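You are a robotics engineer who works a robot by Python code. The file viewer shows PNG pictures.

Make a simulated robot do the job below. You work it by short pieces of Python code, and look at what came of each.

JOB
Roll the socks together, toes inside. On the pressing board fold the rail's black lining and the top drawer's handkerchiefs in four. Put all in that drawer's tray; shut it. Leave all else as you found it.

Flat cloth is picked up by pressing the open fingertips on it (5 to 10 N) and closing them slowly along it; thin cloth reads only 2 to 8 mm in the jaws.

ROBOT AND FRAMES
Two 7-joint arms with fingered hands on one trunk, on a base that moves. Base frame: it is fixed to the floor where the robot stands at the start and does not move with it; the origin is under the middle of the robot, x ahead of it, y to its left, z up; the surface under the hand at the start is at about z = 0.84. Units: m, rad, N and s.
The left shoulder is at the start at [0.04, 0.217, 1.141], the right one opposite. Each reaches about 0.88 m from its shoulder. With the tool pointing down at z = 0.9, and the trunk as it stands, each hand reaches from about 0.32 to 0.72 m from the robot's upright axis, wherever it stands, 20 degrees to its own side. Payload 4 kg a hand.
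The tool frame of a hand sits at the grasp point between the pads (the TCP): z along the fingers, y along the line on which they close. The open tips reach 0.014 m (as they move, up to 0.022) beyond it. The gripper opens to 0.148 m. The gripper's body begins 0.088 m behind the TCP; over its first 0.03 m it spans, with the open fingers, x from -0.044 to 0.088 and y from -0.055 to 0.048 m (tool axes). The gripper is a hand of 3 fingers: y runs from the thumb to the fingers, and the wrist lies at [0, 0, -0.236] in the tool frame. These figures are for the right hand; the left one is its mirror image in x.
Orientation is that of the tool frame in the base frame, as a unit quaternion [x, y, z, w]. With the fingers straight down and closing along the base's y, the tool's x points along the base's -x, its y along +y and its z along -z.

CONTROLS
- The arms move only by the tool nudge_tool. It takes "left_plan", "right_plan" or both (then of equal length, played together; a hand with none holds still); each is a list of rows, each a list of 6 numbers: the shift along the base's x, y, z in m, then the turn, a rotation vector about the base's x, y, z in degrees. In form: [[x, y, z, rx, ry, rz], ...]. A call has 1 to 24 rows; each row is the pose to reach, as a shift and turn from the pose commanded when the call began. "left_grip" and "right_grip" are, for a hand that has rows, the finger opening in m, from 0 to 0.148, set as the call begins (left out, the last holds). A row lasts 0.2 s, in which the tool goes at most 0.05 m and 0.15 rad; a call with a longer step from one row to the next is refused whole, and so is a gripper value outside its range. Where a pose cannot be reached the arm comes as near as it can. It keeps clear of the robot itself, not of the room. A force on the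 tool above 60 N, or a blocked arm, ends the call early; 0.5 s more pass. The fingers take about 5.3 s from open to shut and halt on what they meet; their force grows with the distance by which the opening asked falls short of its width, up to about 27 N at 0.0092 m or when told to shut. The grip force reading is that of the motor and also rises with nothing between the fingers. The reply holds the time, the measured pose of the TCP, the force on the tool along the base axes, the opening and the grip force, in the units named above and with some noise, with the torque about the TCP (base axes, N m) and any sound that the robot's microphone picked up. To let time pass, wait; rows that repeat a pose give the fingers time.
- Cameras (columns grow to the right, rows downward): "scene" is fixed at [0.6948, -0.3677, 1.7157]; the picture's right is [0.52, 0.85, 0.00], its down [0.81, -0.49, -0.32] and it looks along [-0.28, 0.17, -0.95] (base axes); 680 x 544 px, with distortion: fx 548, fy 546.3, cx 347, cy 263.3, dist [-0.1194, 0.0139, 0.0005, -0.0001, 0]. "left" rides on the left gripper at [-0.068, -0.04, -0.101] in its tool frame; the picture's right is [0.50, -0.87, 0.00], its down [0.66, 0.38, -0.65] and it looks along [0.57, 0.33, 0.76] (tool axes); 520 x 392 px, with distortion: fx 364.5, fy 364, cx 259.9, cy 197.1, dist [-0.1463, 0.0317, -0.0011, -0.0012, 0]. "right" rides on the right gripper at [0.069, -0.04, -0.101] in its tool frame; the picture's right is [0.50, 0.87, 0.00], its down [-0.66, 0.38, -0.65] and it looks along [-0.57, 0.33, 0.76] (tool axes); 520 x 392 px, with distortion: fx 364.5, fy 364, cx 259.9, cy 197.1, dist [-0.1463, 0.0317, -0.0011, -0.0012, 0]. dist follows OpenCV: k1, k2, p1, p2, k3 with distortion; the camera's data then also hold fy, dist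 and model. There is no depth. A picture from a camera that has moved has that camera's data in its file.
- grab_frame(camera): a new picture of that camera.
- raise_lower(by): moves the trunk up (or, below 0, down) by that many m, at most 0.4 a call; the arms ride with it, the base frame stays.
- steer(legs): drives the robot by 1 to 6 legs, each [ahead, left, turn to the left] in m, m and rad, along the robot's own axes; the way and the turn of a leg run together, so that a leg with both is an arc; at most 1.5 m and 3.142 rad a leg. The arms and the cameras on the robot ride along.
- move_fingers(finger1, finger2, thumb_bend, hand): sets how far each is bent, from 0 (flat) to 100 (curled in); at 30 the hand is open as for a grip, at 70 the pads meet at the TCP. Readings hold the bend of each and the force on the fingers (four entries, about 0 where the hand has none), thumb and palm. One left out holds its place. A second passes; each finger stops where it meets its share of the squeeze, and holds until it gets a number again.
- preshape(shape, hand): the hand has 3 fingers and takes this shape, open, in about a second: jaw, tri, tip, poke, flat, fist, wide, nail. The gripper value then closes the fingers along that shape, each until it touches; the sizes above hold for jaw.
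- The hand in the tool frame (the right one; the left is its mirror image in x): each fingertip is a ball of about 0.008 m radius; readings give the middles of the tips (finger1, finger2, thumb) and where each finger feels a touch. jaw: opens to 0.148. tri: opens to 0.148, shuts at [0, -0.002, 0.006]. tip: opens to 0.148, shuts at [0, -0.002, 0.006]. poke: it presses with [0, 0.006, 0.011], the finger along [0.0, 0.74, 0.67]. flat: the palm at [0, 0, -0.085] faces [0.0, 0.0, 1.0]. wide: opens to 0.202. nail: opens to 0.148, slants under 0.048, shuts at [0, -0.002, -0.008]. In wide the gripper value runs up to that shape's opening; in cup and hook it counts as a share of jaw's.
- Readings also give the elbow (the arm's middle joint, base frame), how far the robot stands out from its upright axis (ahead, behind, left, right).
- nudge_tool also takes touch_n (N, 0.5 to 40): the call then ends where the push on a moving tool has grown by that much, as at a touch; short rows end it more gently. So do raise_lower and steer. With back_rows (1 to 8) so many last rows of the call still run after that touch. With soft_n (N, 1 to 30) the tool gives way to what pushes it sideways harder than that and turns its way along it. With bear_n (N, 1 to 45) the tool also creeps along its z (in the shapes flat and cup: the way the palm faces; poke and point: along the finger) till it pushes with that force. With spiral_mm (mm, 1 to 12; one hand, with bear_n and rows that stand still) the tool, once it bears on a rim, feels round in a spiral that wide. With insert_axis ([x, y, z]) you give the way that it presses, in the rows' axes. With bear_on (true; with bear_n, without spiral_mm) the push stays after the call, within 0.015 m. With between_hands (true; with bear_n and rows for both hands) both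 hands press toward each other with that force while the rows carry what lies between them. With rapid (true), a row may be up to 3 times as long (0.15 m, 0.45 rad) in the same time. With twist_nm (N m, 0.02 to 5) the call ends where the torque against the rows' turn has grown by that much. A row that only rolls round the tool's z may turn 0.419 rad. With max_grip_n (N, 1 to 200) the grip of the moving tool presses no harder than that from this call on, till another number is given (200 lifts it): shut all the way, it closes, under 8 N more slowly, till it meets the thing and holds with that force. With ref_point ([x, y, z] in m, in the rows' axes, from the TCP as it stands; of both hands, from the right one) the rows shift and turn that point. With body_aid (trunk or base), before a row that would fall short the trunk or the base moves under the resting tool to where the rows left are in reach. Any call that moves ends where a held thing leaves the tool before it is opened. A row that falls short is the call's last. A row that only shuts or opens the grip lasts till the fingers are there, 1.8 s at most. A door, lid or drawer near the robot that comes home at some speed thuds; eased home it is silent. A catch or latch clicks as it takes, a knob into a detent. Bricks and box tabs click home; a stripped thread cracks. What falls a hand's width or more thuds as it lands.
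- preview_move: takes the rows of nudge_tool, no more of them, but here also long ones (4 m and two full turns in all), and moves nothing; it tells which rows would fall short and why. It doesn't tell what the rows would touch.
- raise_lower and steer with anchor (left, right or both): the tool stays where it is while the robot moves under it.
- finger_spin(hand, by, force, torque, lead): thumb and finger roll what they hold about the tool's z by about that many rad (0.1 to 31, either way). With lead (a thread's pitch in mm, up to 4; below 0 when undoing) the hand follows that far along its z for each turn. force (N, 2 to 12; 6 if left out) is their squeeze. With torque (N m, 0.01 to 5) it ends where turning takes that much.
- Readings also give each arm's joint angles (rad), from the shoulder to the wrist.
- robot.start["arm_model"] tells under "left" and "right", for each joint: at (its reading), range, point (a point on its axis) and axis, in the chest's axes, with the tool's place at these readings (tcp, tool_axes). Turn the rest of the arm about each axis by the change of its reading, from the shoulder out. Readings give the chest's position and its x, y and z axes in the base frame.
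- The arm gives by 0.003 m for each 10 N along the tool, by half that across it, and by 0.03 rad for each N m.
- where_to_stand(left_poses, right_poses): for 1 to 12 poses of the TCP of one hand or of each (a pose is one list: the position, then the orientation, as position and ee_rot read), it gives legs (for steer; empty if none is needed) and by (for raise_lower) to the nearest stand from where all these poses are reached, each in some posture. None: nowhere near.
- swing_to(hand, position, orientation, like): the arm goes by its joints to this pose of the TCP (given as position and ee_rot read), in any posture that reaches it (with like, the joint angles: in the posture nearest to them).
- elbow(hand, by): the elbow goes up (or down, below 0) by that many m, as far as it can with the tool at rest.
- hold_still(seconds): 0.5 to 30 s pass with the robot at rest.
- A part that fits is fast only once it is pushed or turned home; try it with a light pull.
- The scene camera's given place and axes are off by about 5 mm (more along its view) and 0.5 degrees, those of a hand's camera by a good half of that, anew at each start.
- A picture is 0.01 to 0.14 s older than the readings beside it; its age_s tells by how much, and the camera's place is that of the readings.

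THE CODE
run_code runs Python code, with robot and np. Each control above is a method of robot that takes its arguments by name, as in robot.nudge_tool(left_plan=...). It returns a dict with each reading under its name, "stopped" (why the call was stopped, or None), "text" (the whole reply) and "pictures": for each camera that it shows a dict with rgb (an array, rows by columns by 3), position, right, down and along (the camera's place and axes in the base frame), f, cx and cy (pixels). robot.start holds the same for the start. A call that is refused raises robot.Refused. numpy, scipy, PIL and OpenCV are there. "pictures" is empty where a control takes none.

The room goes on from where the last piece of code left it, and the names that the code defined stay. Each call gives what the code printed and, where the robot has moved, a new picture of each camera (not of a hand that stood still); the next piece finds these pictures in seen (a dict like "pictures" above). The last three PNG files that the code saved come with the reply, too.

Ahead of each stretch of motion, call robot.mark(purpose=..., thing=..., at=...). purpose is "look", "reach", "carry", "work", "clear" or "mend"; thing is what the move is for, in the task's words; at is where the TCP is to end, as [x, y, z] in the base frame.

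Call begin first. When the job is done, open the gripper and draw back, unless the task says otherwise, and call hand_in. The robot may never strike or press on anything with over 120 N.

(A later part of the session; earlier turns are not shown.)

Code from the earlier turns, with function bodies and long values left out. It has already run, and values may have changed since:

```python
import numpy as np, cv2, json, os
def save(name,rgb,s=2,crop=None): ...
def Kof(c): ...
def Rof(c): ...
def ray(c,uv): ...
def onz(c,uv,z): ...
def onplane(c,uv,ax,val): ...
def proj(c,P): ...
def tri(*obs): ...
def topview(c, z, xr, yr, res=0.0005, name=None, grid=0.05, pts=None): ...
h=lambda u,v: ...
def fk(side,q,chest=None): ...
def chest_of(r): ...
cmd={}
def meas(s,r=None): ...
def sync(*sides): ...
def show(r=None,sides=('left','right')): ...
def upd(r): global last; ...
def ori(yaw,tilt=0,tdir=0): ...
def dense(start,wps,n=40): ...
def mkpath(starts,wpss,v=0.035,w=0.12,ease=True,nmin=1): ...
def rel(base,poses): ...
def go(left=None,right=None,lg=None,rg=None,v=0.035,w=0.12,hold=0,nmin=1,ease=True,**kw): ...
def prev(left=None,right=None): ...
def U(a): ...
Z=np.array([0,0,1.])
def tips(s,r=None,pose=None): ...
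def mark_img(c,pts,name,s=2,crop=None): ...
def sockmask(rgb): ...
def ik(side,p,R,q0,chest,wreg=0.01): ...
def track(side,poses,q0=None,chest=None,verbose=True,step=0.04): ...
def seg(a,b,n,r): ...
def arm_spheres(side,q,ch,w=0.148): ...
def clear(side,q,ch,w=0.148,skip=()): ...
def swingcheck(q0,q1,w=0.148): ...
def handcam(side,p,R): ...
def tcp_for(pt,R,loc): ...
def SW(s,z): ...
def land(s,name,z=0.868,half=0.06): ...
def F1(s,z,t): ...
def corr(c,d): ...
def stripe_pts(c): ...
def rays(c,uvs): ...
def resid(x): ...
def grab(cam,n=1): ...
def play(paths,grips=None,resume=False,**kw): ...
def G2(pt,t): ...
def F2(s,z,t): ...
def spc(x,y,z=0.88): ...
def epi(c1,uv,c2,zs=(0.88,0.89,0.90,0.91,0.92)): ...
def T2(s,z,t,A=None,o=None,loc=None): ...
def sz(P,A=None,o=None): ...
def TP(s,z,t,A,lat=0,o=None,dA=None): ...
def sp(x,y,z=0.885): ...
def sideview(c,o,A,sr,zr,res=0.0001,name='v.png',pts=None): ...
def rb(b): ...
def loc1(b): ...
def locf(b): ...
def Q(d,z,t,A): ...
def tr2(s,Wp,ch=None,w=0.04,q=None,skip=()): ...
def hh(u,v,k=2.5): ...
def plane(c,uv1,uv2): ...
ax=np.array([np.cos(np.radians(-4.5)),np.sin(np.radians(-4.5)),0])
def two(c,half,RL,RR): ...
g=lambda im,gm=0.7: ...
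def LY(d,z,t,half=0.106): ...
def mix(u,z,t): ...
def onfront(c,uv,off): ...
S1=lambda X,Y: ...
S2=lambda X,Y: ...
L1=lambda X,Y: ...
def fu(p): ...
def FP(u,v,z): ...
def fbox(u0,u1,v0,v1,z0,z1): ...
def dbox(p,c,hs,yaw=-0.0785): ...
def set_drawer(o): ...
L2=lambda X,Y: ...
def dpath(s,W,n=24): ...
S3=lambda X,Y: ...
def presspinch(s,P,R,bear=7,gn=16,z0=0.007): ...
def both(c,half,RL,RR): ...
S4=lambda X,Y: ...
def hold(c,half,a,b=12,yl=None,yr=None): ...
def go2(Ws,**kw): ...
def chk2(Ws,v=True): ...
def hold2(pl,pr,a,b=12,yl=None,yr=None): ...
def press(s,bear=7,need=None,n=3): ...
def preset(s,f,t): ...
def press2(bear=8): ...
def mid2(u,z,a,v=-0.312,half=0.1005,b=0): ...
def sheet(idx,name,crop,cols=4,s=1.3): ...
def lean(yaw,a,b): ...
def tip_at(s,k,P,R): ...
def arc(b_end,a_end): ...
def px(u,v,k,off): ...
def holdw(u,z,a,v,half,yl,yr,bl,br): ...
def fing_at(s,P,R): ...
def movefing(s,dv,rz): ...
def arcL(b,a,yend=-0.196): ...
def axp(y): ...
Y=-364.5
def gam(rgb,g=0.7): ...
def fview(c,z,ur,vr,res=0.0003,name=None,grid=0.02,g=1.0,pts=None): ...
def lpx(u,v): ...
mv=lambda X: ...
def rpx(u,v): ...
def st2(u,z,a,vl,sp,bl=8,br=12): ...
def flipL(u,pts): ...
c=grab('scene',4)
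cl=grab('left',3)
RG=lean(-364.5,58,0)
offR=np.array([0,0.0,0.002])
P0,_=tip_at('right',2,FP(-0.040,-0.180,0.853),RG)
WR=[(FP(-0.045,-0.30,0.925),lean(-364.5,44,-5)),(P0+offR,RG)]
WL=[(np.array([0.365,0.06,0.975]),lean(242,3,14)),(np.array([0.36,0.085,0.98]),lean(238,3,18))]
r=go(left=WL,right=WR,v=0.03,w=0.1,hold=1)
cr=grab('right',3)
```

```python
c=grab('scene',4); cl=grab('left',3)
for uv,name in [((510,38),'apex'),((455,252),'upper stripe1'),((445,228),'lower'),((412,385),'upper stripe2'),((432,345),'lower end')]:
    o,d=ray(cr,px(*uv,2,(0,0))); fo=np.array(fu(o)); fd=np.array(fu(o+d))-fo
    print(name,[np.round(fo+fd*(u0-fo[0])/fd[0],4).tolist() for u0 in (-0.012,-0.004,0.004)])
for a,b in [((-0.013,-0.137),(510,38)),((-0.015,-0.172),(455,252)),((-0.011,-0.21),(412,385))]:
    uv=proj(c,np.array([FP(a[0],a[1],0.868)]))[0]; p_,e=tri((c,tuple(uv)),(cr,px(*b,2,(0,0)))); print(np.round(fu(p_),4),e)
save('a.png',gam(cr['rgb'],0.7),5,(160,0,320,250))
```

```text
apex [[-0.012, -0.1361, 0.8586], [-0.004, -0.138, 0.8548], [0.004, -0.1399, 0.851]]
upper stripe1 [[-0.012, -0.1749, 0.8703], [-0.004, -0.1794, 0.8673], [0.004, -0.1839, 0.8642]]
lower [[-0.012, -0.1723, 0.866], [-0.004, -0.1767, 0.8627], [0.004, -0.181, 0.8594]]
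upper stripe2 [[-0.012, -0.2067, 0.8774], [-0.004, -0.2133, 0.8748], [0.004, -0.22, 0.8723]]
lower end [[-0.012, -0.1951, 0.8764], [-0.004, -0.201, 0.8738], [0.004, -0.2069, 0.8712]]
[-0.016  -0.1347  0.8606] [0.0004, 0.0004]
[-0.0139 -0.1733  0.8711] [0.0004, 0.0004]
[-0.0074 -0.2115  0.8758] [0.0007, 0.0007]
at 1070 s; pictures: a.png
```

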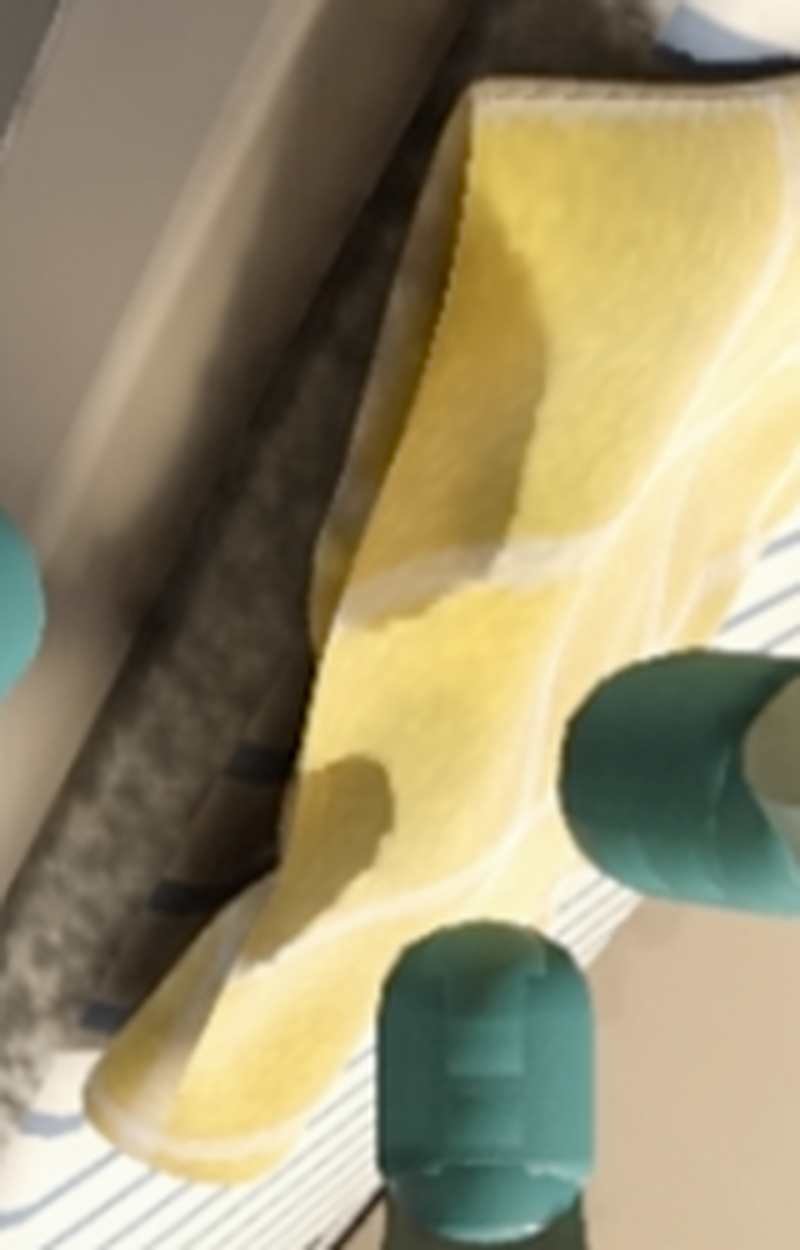

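```python
offR=cmd['right'][0]-meas('right')[0]; print(offR)
P1,_=tip_at('right',2,FP(-0.0025,-0.178,0.851),RG)
r=go(right=[(P1+offR,RG)],v=0.012,touch_n=4); print([np.round(fu(t),4) for t in tips('right')],r['right_ft_force'],r['right_finger forces'])
cr=grab('right',3); save('a.png',gam(cr['rgb'],0.9),2)
robot.mark(purpose='work',thing='yellow handkerchief',at=list(P1))
r=go(right=[cmd['right']],rg=0,hold=10,max_grip_n=14); show(r,('right',)); print([np.round(fu(t),4) for t in tips('right')])
cr=grab('right',3); save('b.png',gam(cr['rgb'],0.9),2)
```

```text
[-0.0007 -0.0003  0.0007]
[array([ 0.0253, -0.165 ,  0.8951]), array([ 0.0244, -0.1912,  0.8953]), array([-0.0025, -0.1783,  0.8513])] [0.7, -0.8, 2.7] [0.1, 0.0, 0.0, 0.0, 0.0, 0.0]
t 1075.1 stopped None
right p [ 0.4028 -0.0787  0.8913] z [ 0.85 -0.06 -0.53] y [ 0.53 -0.04  0.85] F [-2.7, -0.9, 3.7] w 0.0122 gf 5.1 ff [0.0, 0.1, 0.1, 0.1, 3.2, 0.1] 
    q [1.251, -0.051, -1.84, 1.822, 1.059, -2.258, 2.716] elb [0.252, -0.334, 1.071]
[array([ 0.0196, -0.1719,  0.8863]), array([ 0.019 , -0.183 ,  0.8851]), array([ 0.0055, -0.178 ,  0.8666])]
at 1075 s; pictures: scene, right, a.png, b.png
```

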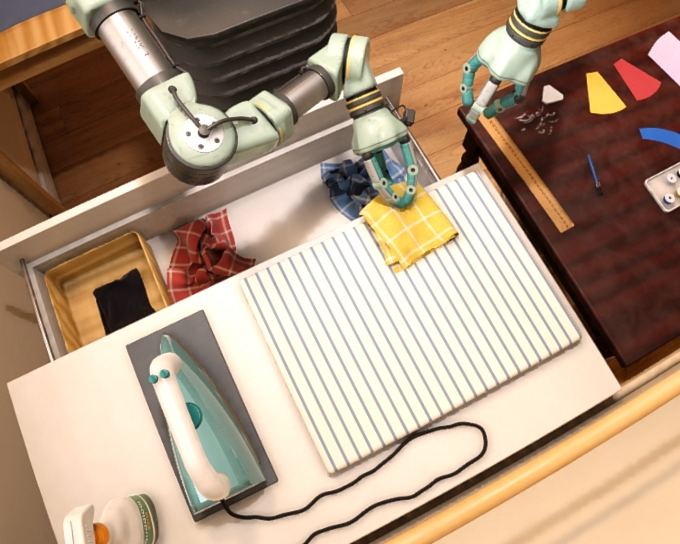

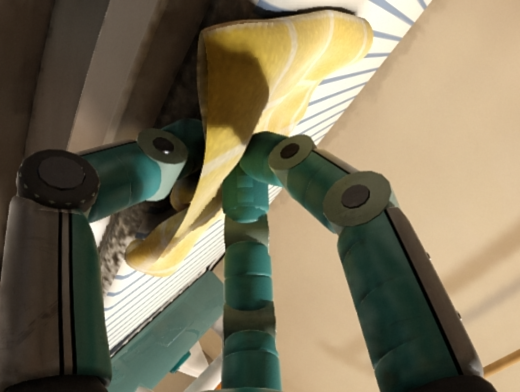

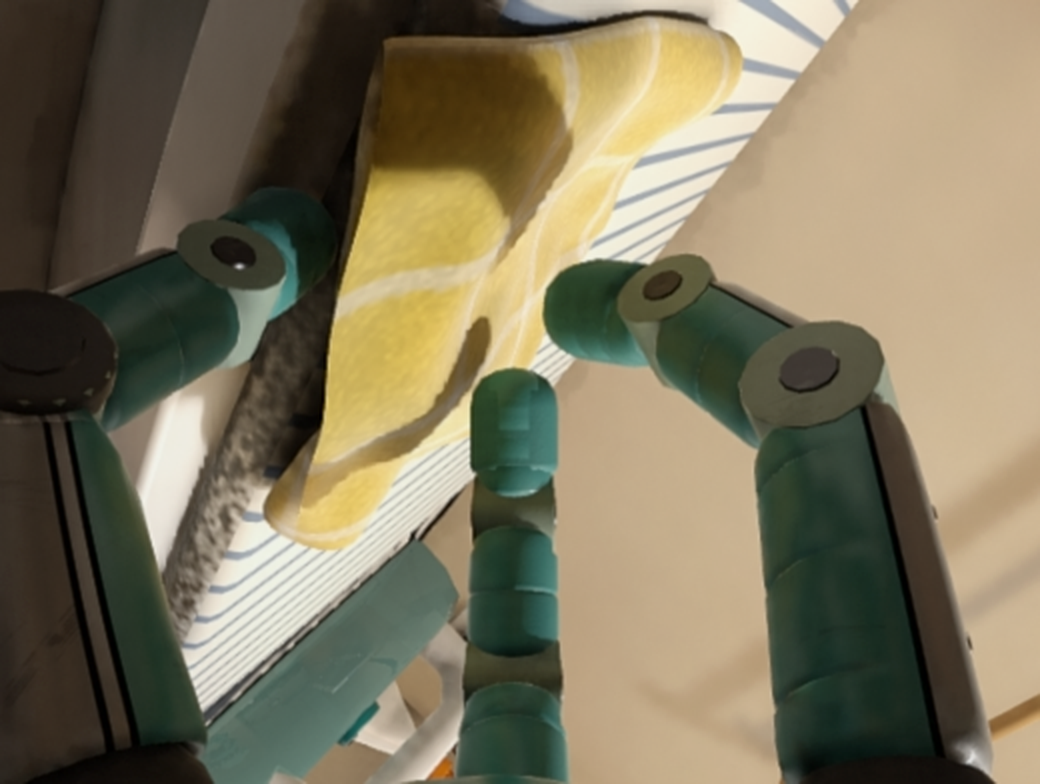

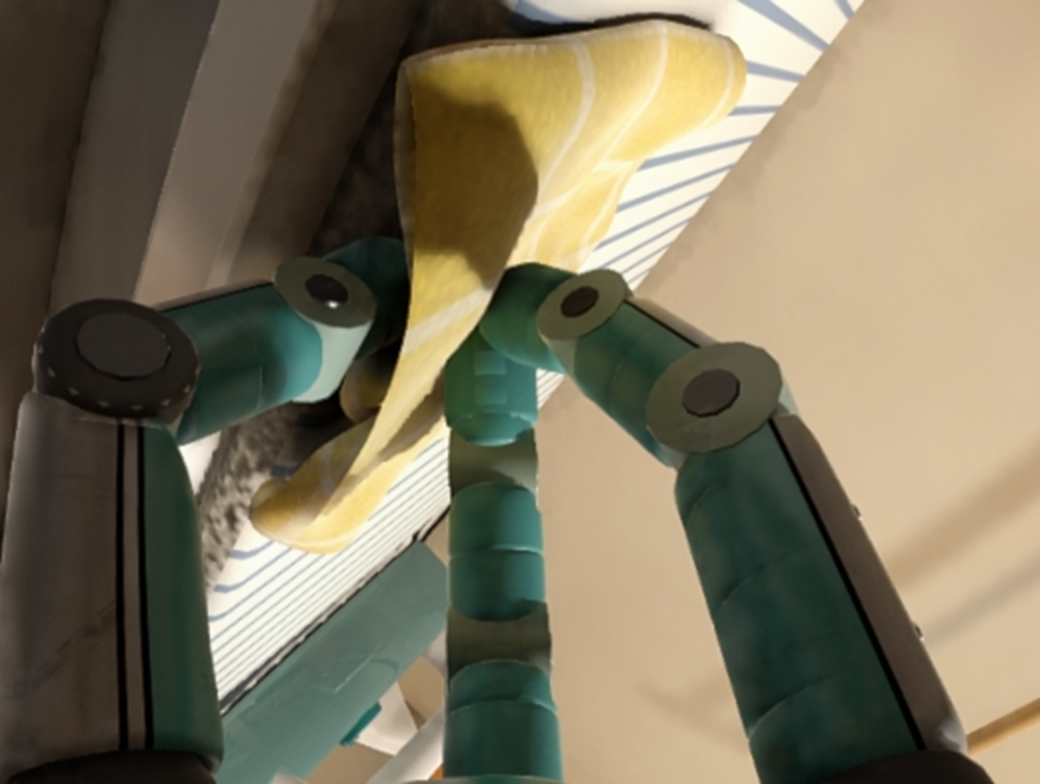

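```python
p,R=cmd['right']
r=go(right=[(p+Z*0.004-ax*0.001,R)],nmin=2,hold=5,max_grip_n=14); show(r,('right',)); print([np.round(fu(t),4) for t in tips('right')])
cr=grab('right',3); save('b.png',gam(cr['rgb'],0.8),2)
```

```text
t 1076.8 stopped None
right p [ 0.4032 -0.0791  0.8958] z [ 0.85 -0.07 -0.53] y [ 0.52 -0.04  0.85] F [0.1, -0.7, 2.4] w 0.0101 gf 14.5 ff [0.0, 0.0, 0.0, 0.1, 0.0, 0.0] 
    q [1.253, -0.049, -1.831, 1.831, 1.068, -2.276, 2.721] elb [0.252, -0.335, 1.072]
[array([ 0.0188, -0.1731,  0.8888]), array([ 0.0193, -0.1834,  0.8888]), array([ 0.0077, -0.1788,  0.8787])]
at 1077 s; pictures: scene, right, b.png
```

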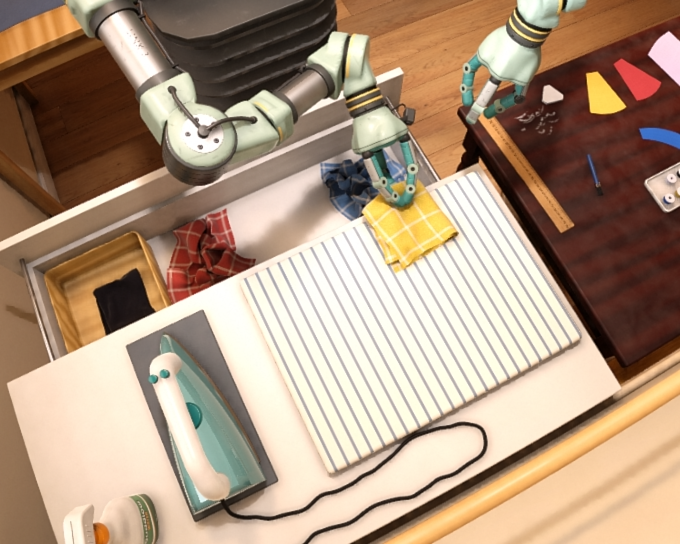

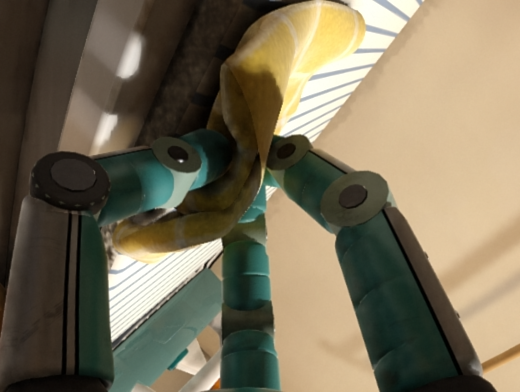

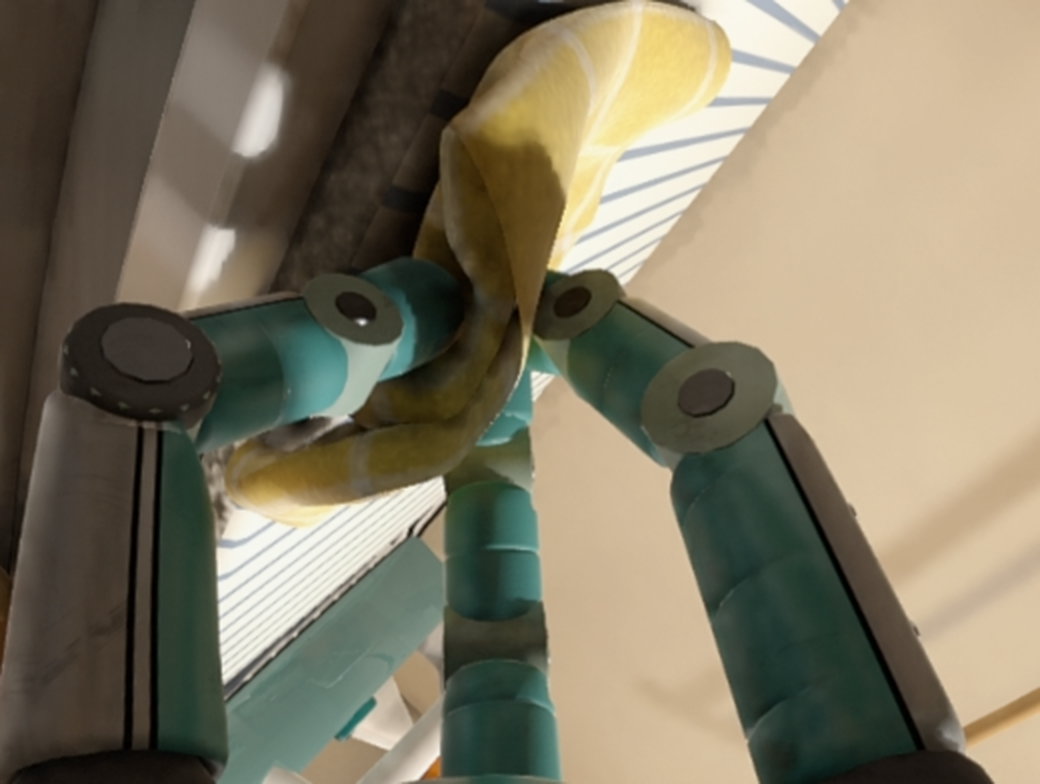

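```python
robot.mark(purpose='carry',thing='yellow handkerchief',at=list(FP(-0.172,-0.728,0.678)))
W=[(FP(0.02,-0.183,0.93),lean(Y,52,0)),(FP(0.03,-0.21,0.975),lean(Y,42,0)),(FP(0.01,-0.29,1.005),lean(Y,32,0))]
prev(right=W)
r=go(right=W,v=0.022,w=0.08,resume=True); show(r,('right',))
cr=grab('right',2); save('b.png',gam(cr['rgb'],0.8),2)
cl=grab('left',2); save('c.png',gam(cl['rgb'],0.8),2)
c=grab('scene',3); save('a.png',c['rgb'],5,(260,130,450,320))
```

```text
every row is in reach
right fingertips at the last pose, as now bent (base frame): [[0.39, -0.185, 0.997], [0.39, -0.195, 0.997], [0.375, -0.189, 0.992]]
t 1079.4 stopped None
right p [ 0.3896 -0.1901  1.0048] z [ 0.53 -0.04 -0.85] y [ 0.84 -0.06  0.53] F [1.3, -0.7, 2.4] w 0.0101 gf 14.2 ff [0.0, 0.1, 0.0, 0.1, 0.0, 0.0] 
    q [1.545, 0.297, -1.494, 2.051, 1.758, -2.145, 2.428] elb [0.258, -0.46, 1.186]
at 1080 s; pictures: scene, right, b.png, c.png, a.png
```

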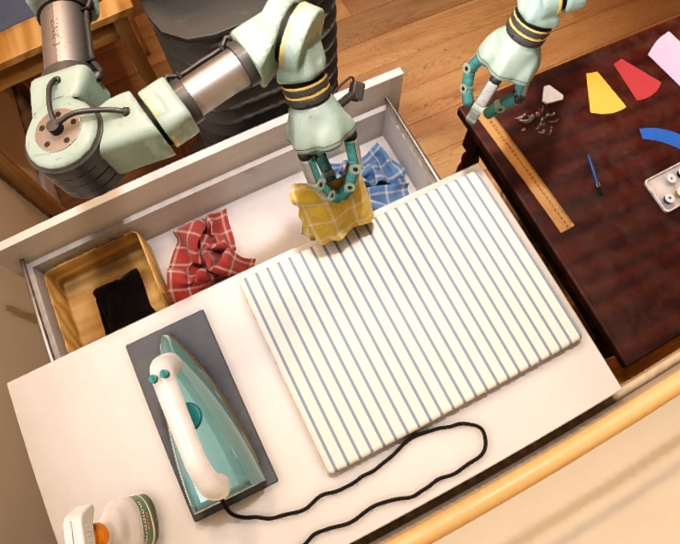

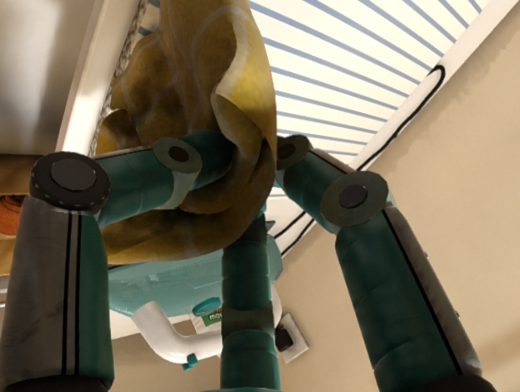

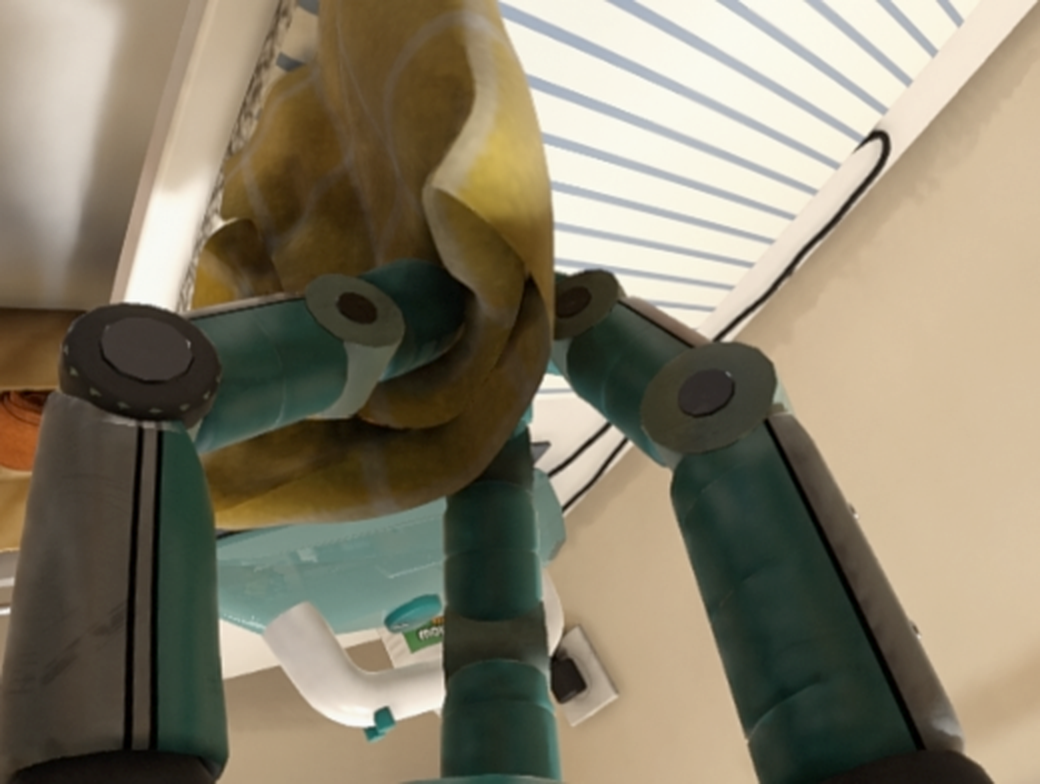

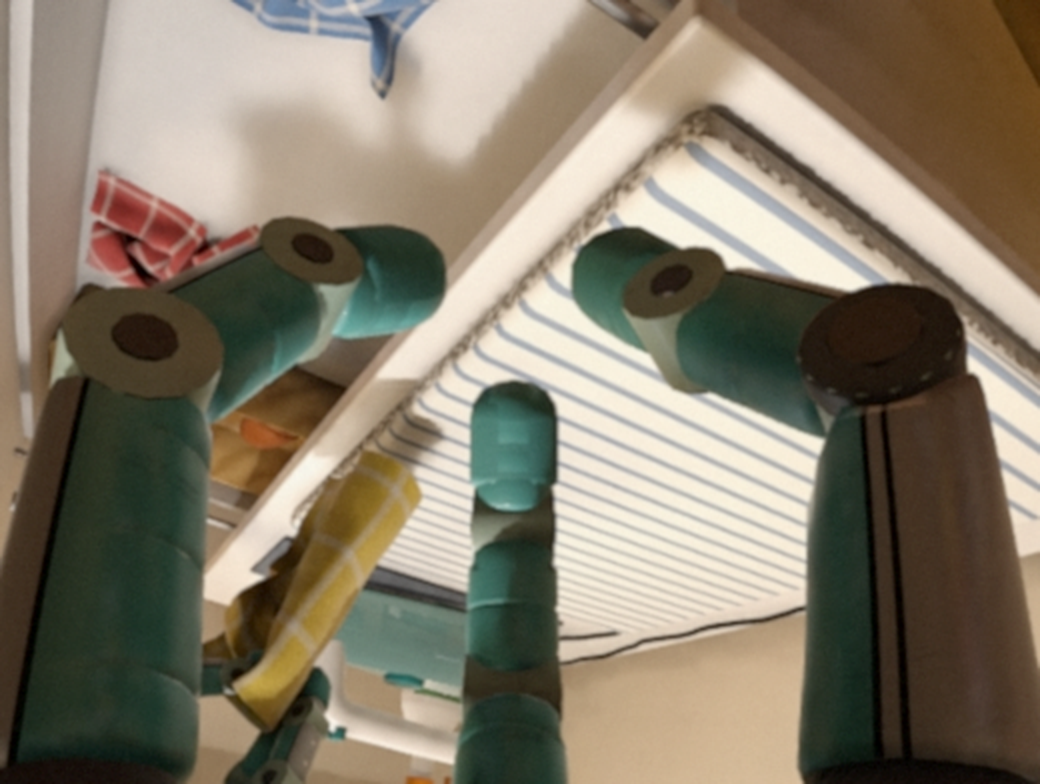

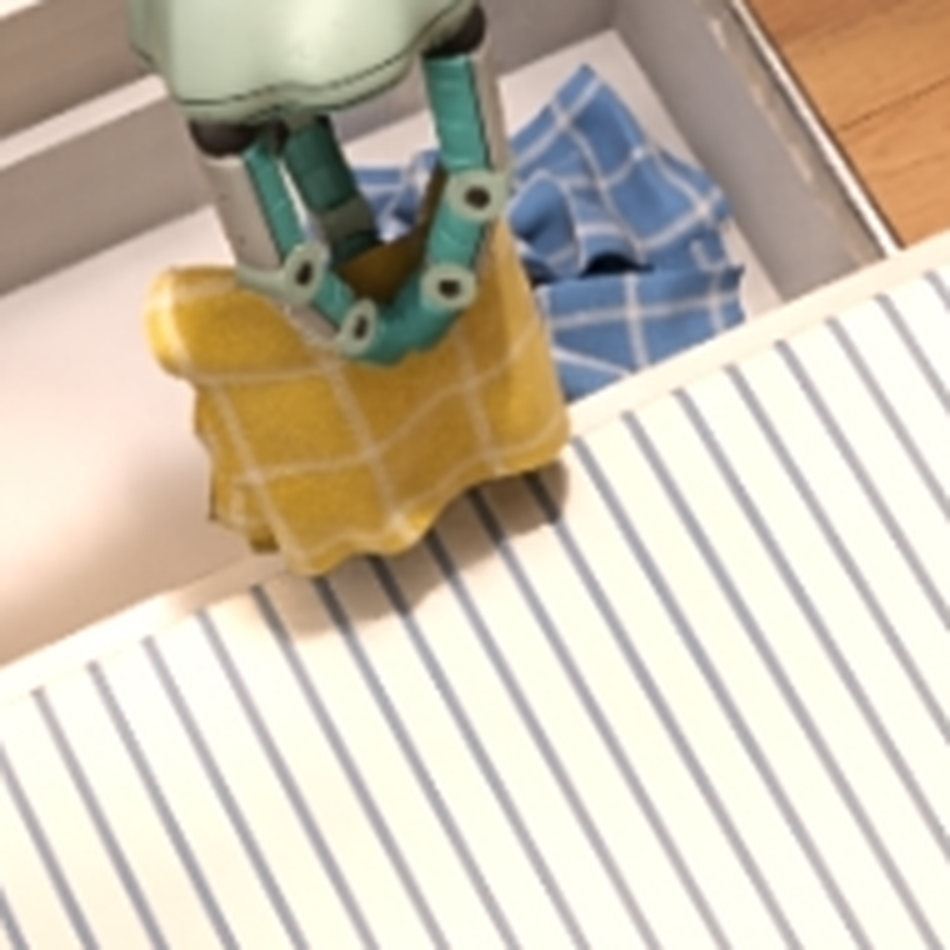

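```python
VT=-0.727
Wc=[(FP(-0.07,-0.50,1.0),lean(Y,22,0)),(FP(-0.115,-0.69,0.94),lean(Y,17,0)),(FP(-0.102,VT,0.86),lean(Y,18,0)),(FP(-0.082,VT,0.80),lean(Y,20,0))]
Wl=[(FP(u,VT,z),lean(Y,a,0)) for u,z,a in [(-0.082,0.768,20),(-0.10,0.750,17),(-0.125,0.730,12),(-0.150,0.708,6),(-0.168,0.688,2)]]
ok='every row' in prev(right=Wc+Wl)['text']; q=tr2('right',Wc+Wl,w=0.01)
if ok:
    r=go(right=Wc,v=0.032,resume=True); show(r,('right',))
    c=grab('scene',3); save('a.png',gam(c['rgb'],0.8),4,(20,190,260,400))
    cr=grab('right',2); save('b.png',gam(cr['rgb'],0.8),2)
```

```text
every row is in reach
right fingertips at the last pose, as now bent (base frame): [[0.175, -0.606, 0.681], [0.174, -0.616, 0.681], [0.159, -0.61, 0.684]]
[ 0.29 -0.39  1.  ] err 0.000 0.0 q [ 1.48  0.95 -1.35  2.4   1.94 -2.03  2.08] elb [ 0.12 -0.65  1.18] wr [ 0.2  -0.39  1.22]
       [('iron', 0.131), ('board', 0.148), ('top', 0.159)]
[ 0.23 -0.58  0.94] err 0.000 0.0 q [ 1.19  1.52 -1.28  2.25  1.74 -1.53  1.21] elb [-0.07 -0.72  1.18] wr [ 0.16 -0.57  1.17]
       [('wall', 0.085), ('top', 0.134), ('iron', 0.142)]
[ 0.24 -0.62  0.86] err 0.000 0.0 q [ 1.03  1.51 -1.39  2.08  1.48 -1.2   1.01] elb [-0.07 -0.72  1.17] wr [ 0.17 -0.61  1.08]
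       [('wall', 0.086), ('top', 0.086), ('panel', 0.115)]
[ 0.26 -0.62  0.8 ] err 0.000 0.0 q [ 0.93  1.41 -1.45  1.95  1.29 -1.01  1.01] elb [-0.05 -0.71  1.14] wr [ 0.18 -0.61  1.02]
       [('top', 0.061), ('wall', 0.093), ('dright', 0.101)]
[ 0.26 -0.62  0.77] err 0.000 0.0 q [ 0.88  1.36 -1.47  1.89  1.2  -0.94  1.02] elb [-0.04 -0.71  1.13] wr [ 0.18 -0.61  0.99]
       [('top', 0.062), ('dright', 0.081), ('trayL', 0.086)]
[ 0.25 -0.62  0.75] err 0.000 0.0 q [ 0.86  1.36 -1.49  1.88  1.22 -0.94  1.01] elb [-0.04 -0.71  1.13] wr [ 0.18 -0.61  0.98]
       [('dright', 0.072), ('panel', 0.075), ('trayL', 0.076)]
[ 0.22 -0.61  0.73] err 0.000 0.0 q [ 0.84  1.34 -1.52  1.86  1.27 -0.97  0.99] elb [-0.04 -0.71  1.12] wr [ 0.17 -0.61  0.96]
       [('panel', 0.056), ('trayF', 0.063), ('dright', 0.067)]
[ 0.2  -0.61  0.71] err 0.000 0.0 q [ 0.83  1.32 -1.55  1.82  1.36 -1.02  0.95] elb [-0.03 -0.7   1.11] wr [ 0.17 -0.61  0.94]
       [('trayF', 0.035), ('panel', 0.04), ('dfront', 0.043)]
[ 0.18 -0.61  0.69] err 0.000 0.0 q [ 0.81  1.29 -1.57  1.78  1.4  -1.03  0.93] elb [-0.03 -0.7   1.1 ] wr [ 0.17 -0.61  0.92]
       [('trayF', 0.013), ('dfront', 0.026), ('panel', 0.029)]
t 1085.2 stopped None
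right p [ 0.264  -0.6187  0.7998] z [ 0.34 -0.03 -0.94] y [ 0.94 -0.08  0.35] F [0.3, -1.0, 2.0] w 0.0101 gf 13.8 ff [0.0, 0.0, 0.0, 0.1, 0.0, 0.0] 
    q [0.888, 1.415, -1.388, 1.976, 1.283, -1.037, 1.03] elb [-0.052, -0.715, 1.141]
at 1085 s; pictures: scene, right, a.png, b.png
```

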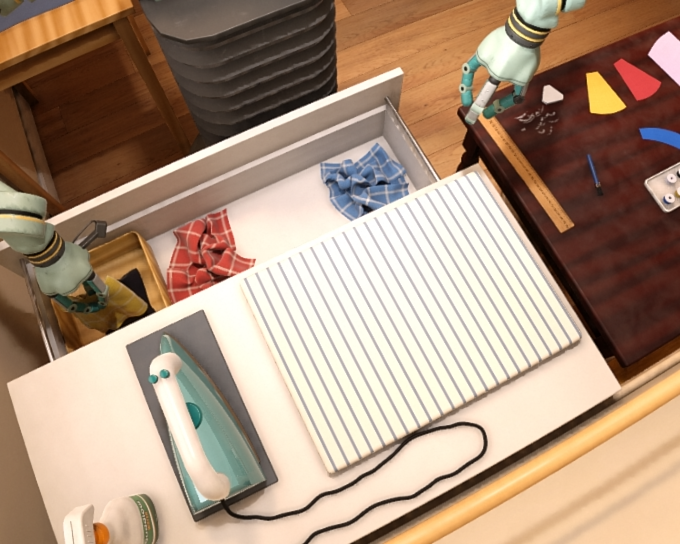

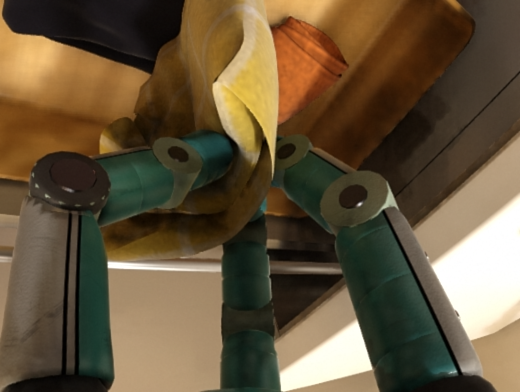

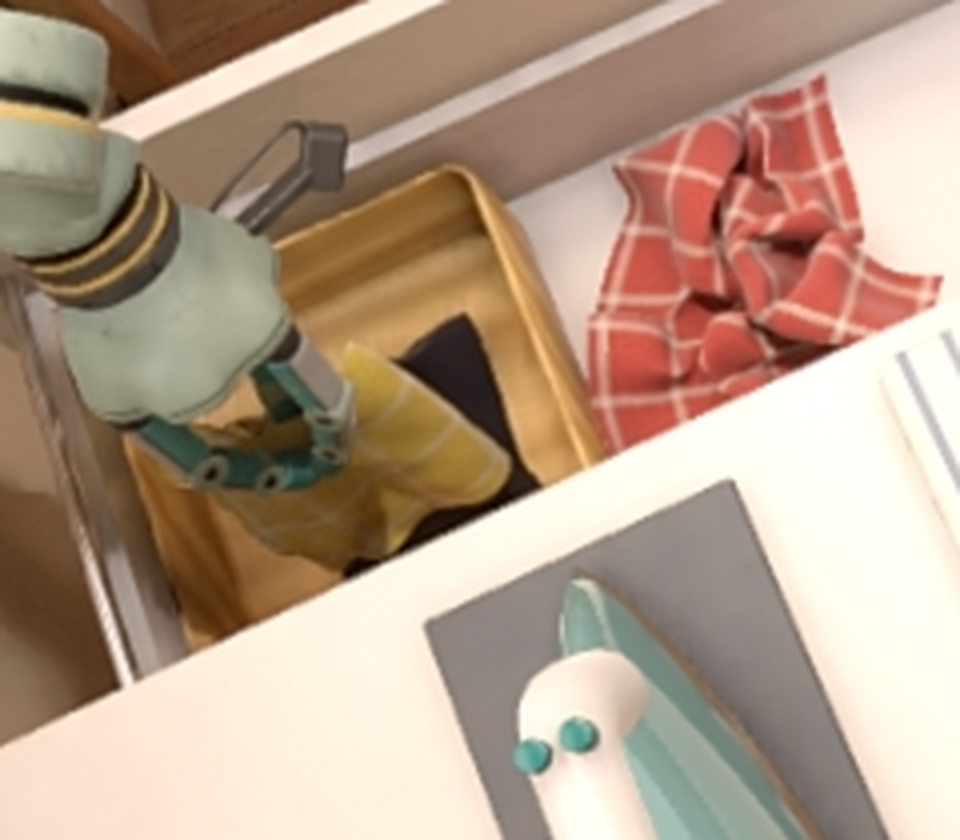

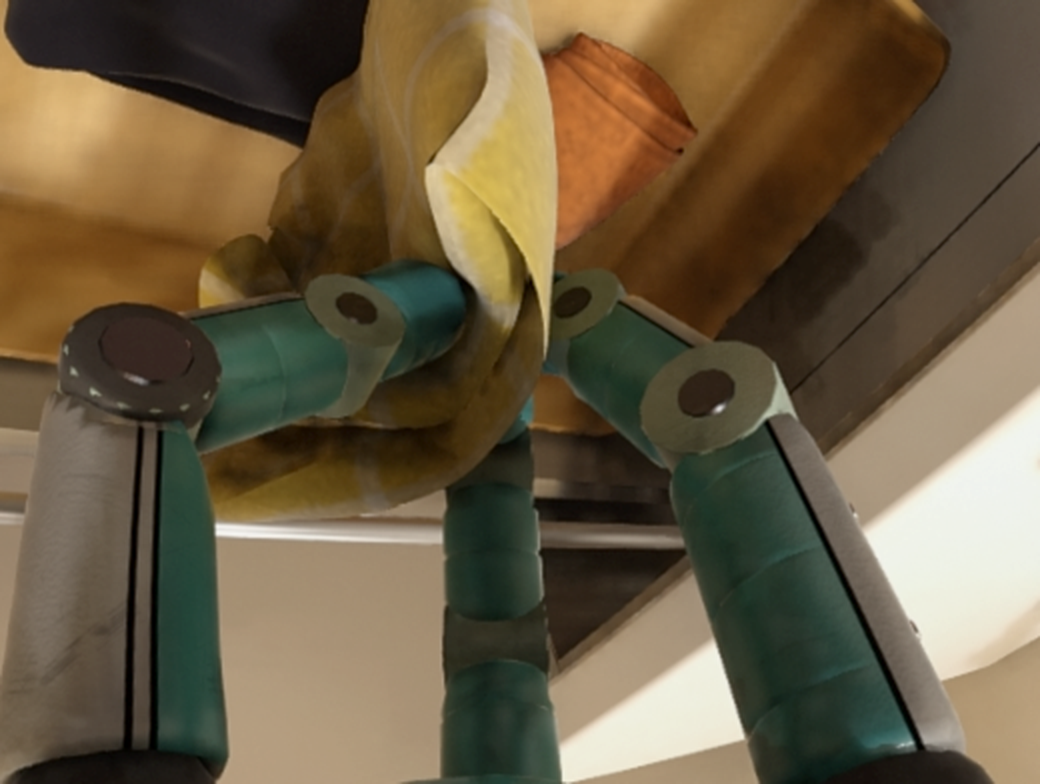

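```python
r=go(right=Wl,v=0.018,resume=True); show(r,('right',))
c=grab('scene',4); save('a.png',gam(c['rgb'],0.8),4,(20,190,260,400))
cr=grab('right',2); save('b.png',gam(cr['rgb'],0.8),2)
```

```text
t 1087.8 stopped None
right p [ 0.1783 -0.6118  0.6877] z [ 0.04 -0.   -1.  ] y [ 1.   -0.08  0.04] F [-0.3, -1.0, 0.4] w 0.0101 gf 14.1 ff [0.1, 0.0, 0.0, 0.0, 0.1, 0.0] 
    q [0.771, 1.292, -1.529, 1.796, 1.381, -1.047, 0.949] elb [-0.03, -0.703, 1.102]
at 1088 s; pictures: scene, right, a.png, b.png
```

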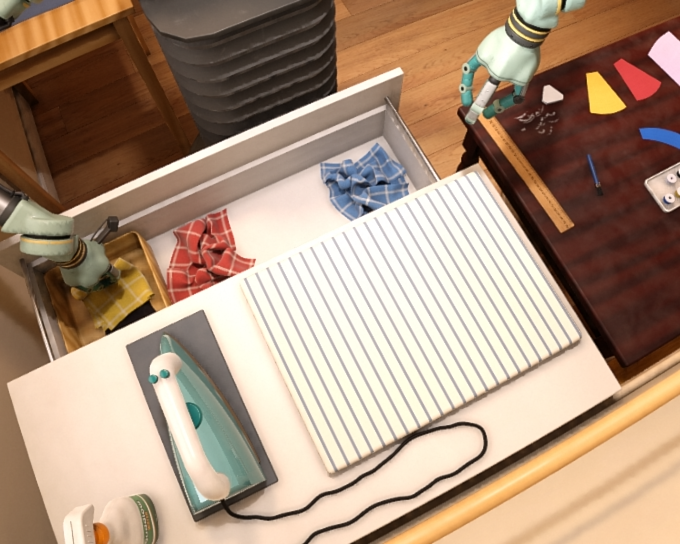

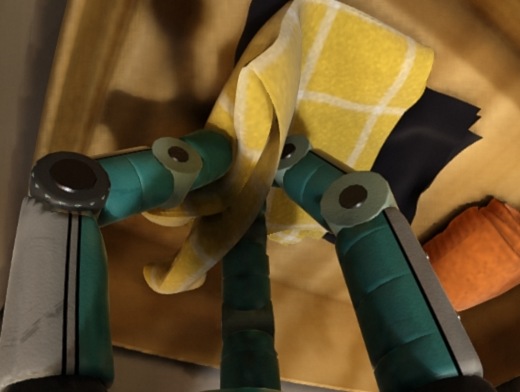

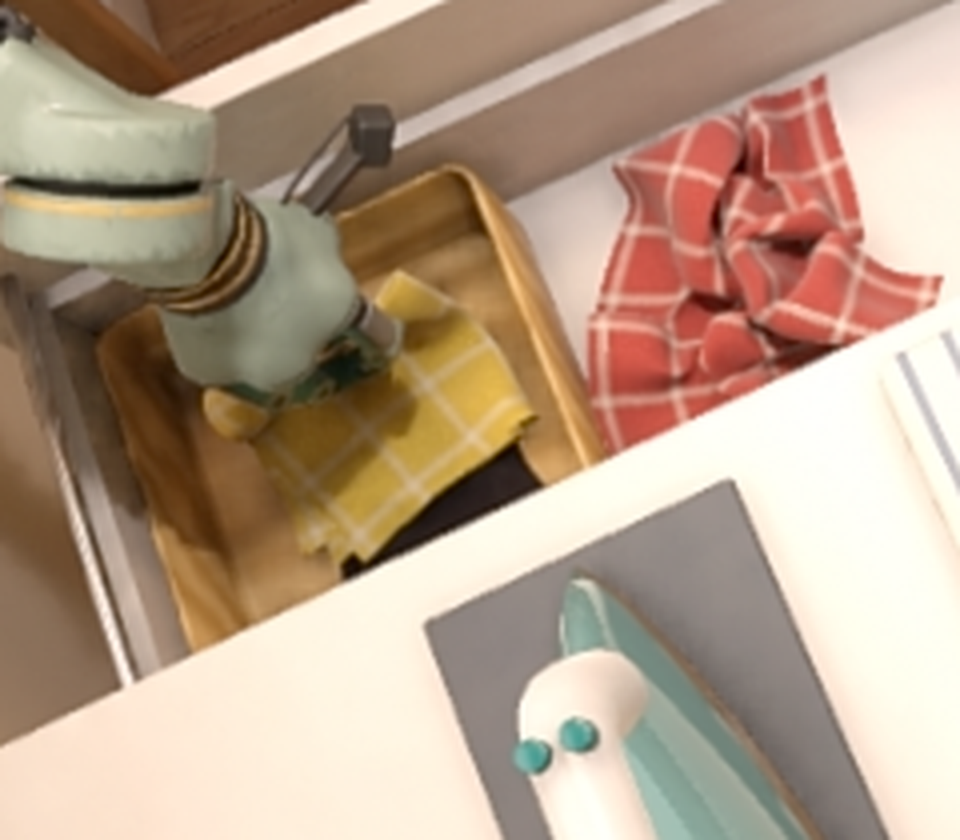

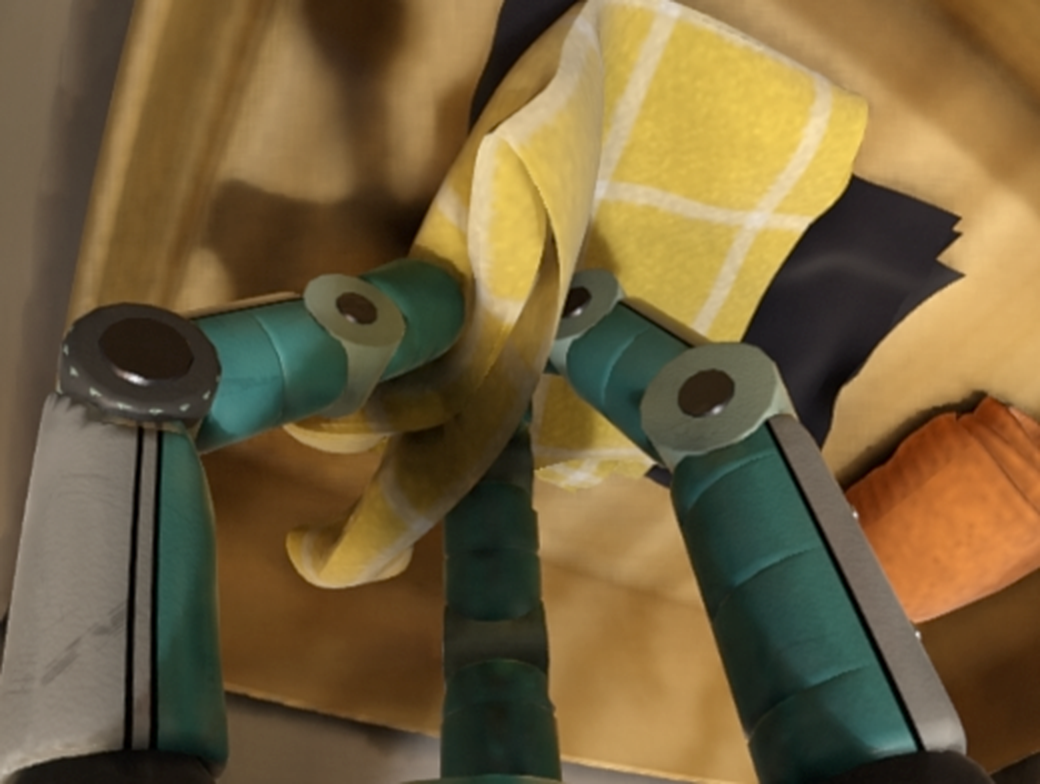

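```python
W=[(FP(-0.174,VT,0.674),lean(Y,0,0))]
r=go(right=W,v=0.01,touch_n=5,resume=True); show(r,('right',))
robot.mark(purpose='clear',thing='yellow handkerchief',at=list(FP(-0.16,-0.70,0.80)))
r=go(right=[cmd['right']],rg=0.03,hold=3,resume=True); show(r,('right',))
cr=grab('right',2); save('c.png',gam(cr['rgb'],0.8),2)
W=[(FP(-0.181,VT,0.695),lean(Y,-1,0)),(FP(-0.188,VT,0.72),lean(Y,-2,0)),(FP(-0.18,VT+0.003,0.755),lean(Y,0,0))]
q=tr2('right',W,w=0.03)
r=go(right=W,v=0.012,resume=True); show(r,('right',))
c=grab('scene',4); save('a.png',gam(c['rgb'],0.8),4,(20,190,260,400))
cr=grab('right',2); save('b.png',gam(cr['rgb'],0.8),2)
```

```text
t 1089.3 stopped None
right p [ 0.1721 -0.611   0.6742] z [ 0. -0. -1.] y [ 1.   -0.08  0.  ] F [1.2, -0.9, 1.2] w 0.0101 gf 13.4 ff [0.1, 0.1, 0.0, 0.1, 0.9, 0.1] 
    q [0.759, 1.264, -1.538, 1.756, 1.401, -1.052, 0.93] elb [-0.024, -0.7, 1.094]
t 1091.1 stopped None
right p [ 0.1722 -0.611   0.6741] z [ 0. -0. -1.] y [ 1.   -0.08  0.  ] F [1.4, -1.3, 1.2] w 0.0313 gf 0.1 ff [0.0, 0.0, 0.1, 0.1, 1.3, 0.0] 
    q [0.759, 1.264, -1.538, 1.756, 1.403, -1.054, 0.93] elb [-0.024, -0.7, 1.094]
[ 0.16 -0.61  0.7 ] err 0.000 0.0 q [ 0.79  1.3  -1.53  1.8   1.46 -1.12  0.93] elb [-0.03 -0.7   1.11] wr [ 0.17 -0.61  0.93]
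       [('dfront', 0.012), ('trayF', 0.012), ('panel', 0.022)]
[ 0.16 -0.61  0.72] err 0.000 0.0 q [ 0.82  1.34 -1.52  1.87  1.51 -1.19  0.96] elb [-0.04 -0.71  1.12] wr [ 0.17 -0.61  0.96]
       [('trayF', 0.014), ('panel', 0.017), ('dfront', 0.021)]
[ 0.17 -0.61  0.76] err 0.000 0.0 q [ 0.87  1.39 -1.49  1.95  1.54 -1.25  1.  ] elb [-0.05 -0.71  1.14] wr [ 0.17 -0.61  0.99]
       [('panel', 0.024), ('trayF', 0.043), ('dfront', 0.043)]
t 1093.4 stopped None
right p [ 0.1661 -0.6077  0.7547] z [-0.  0. -1.] y [ 1.   -0.08 -0.  ] F [-0.7, -1.0, 0.7] w 0.0288 gf 0.1 ff [0.0, 0.0, 0.0, 0.1, 0.1, 0.0] 
    q [0.862, 1.401, -1.482, 1.967, 1.539, -1.25, 1.004] elb [-0.051, -0.714, 1.137]
at 1093 s; pictures: scene, right, c.png, a.png, b.png
```

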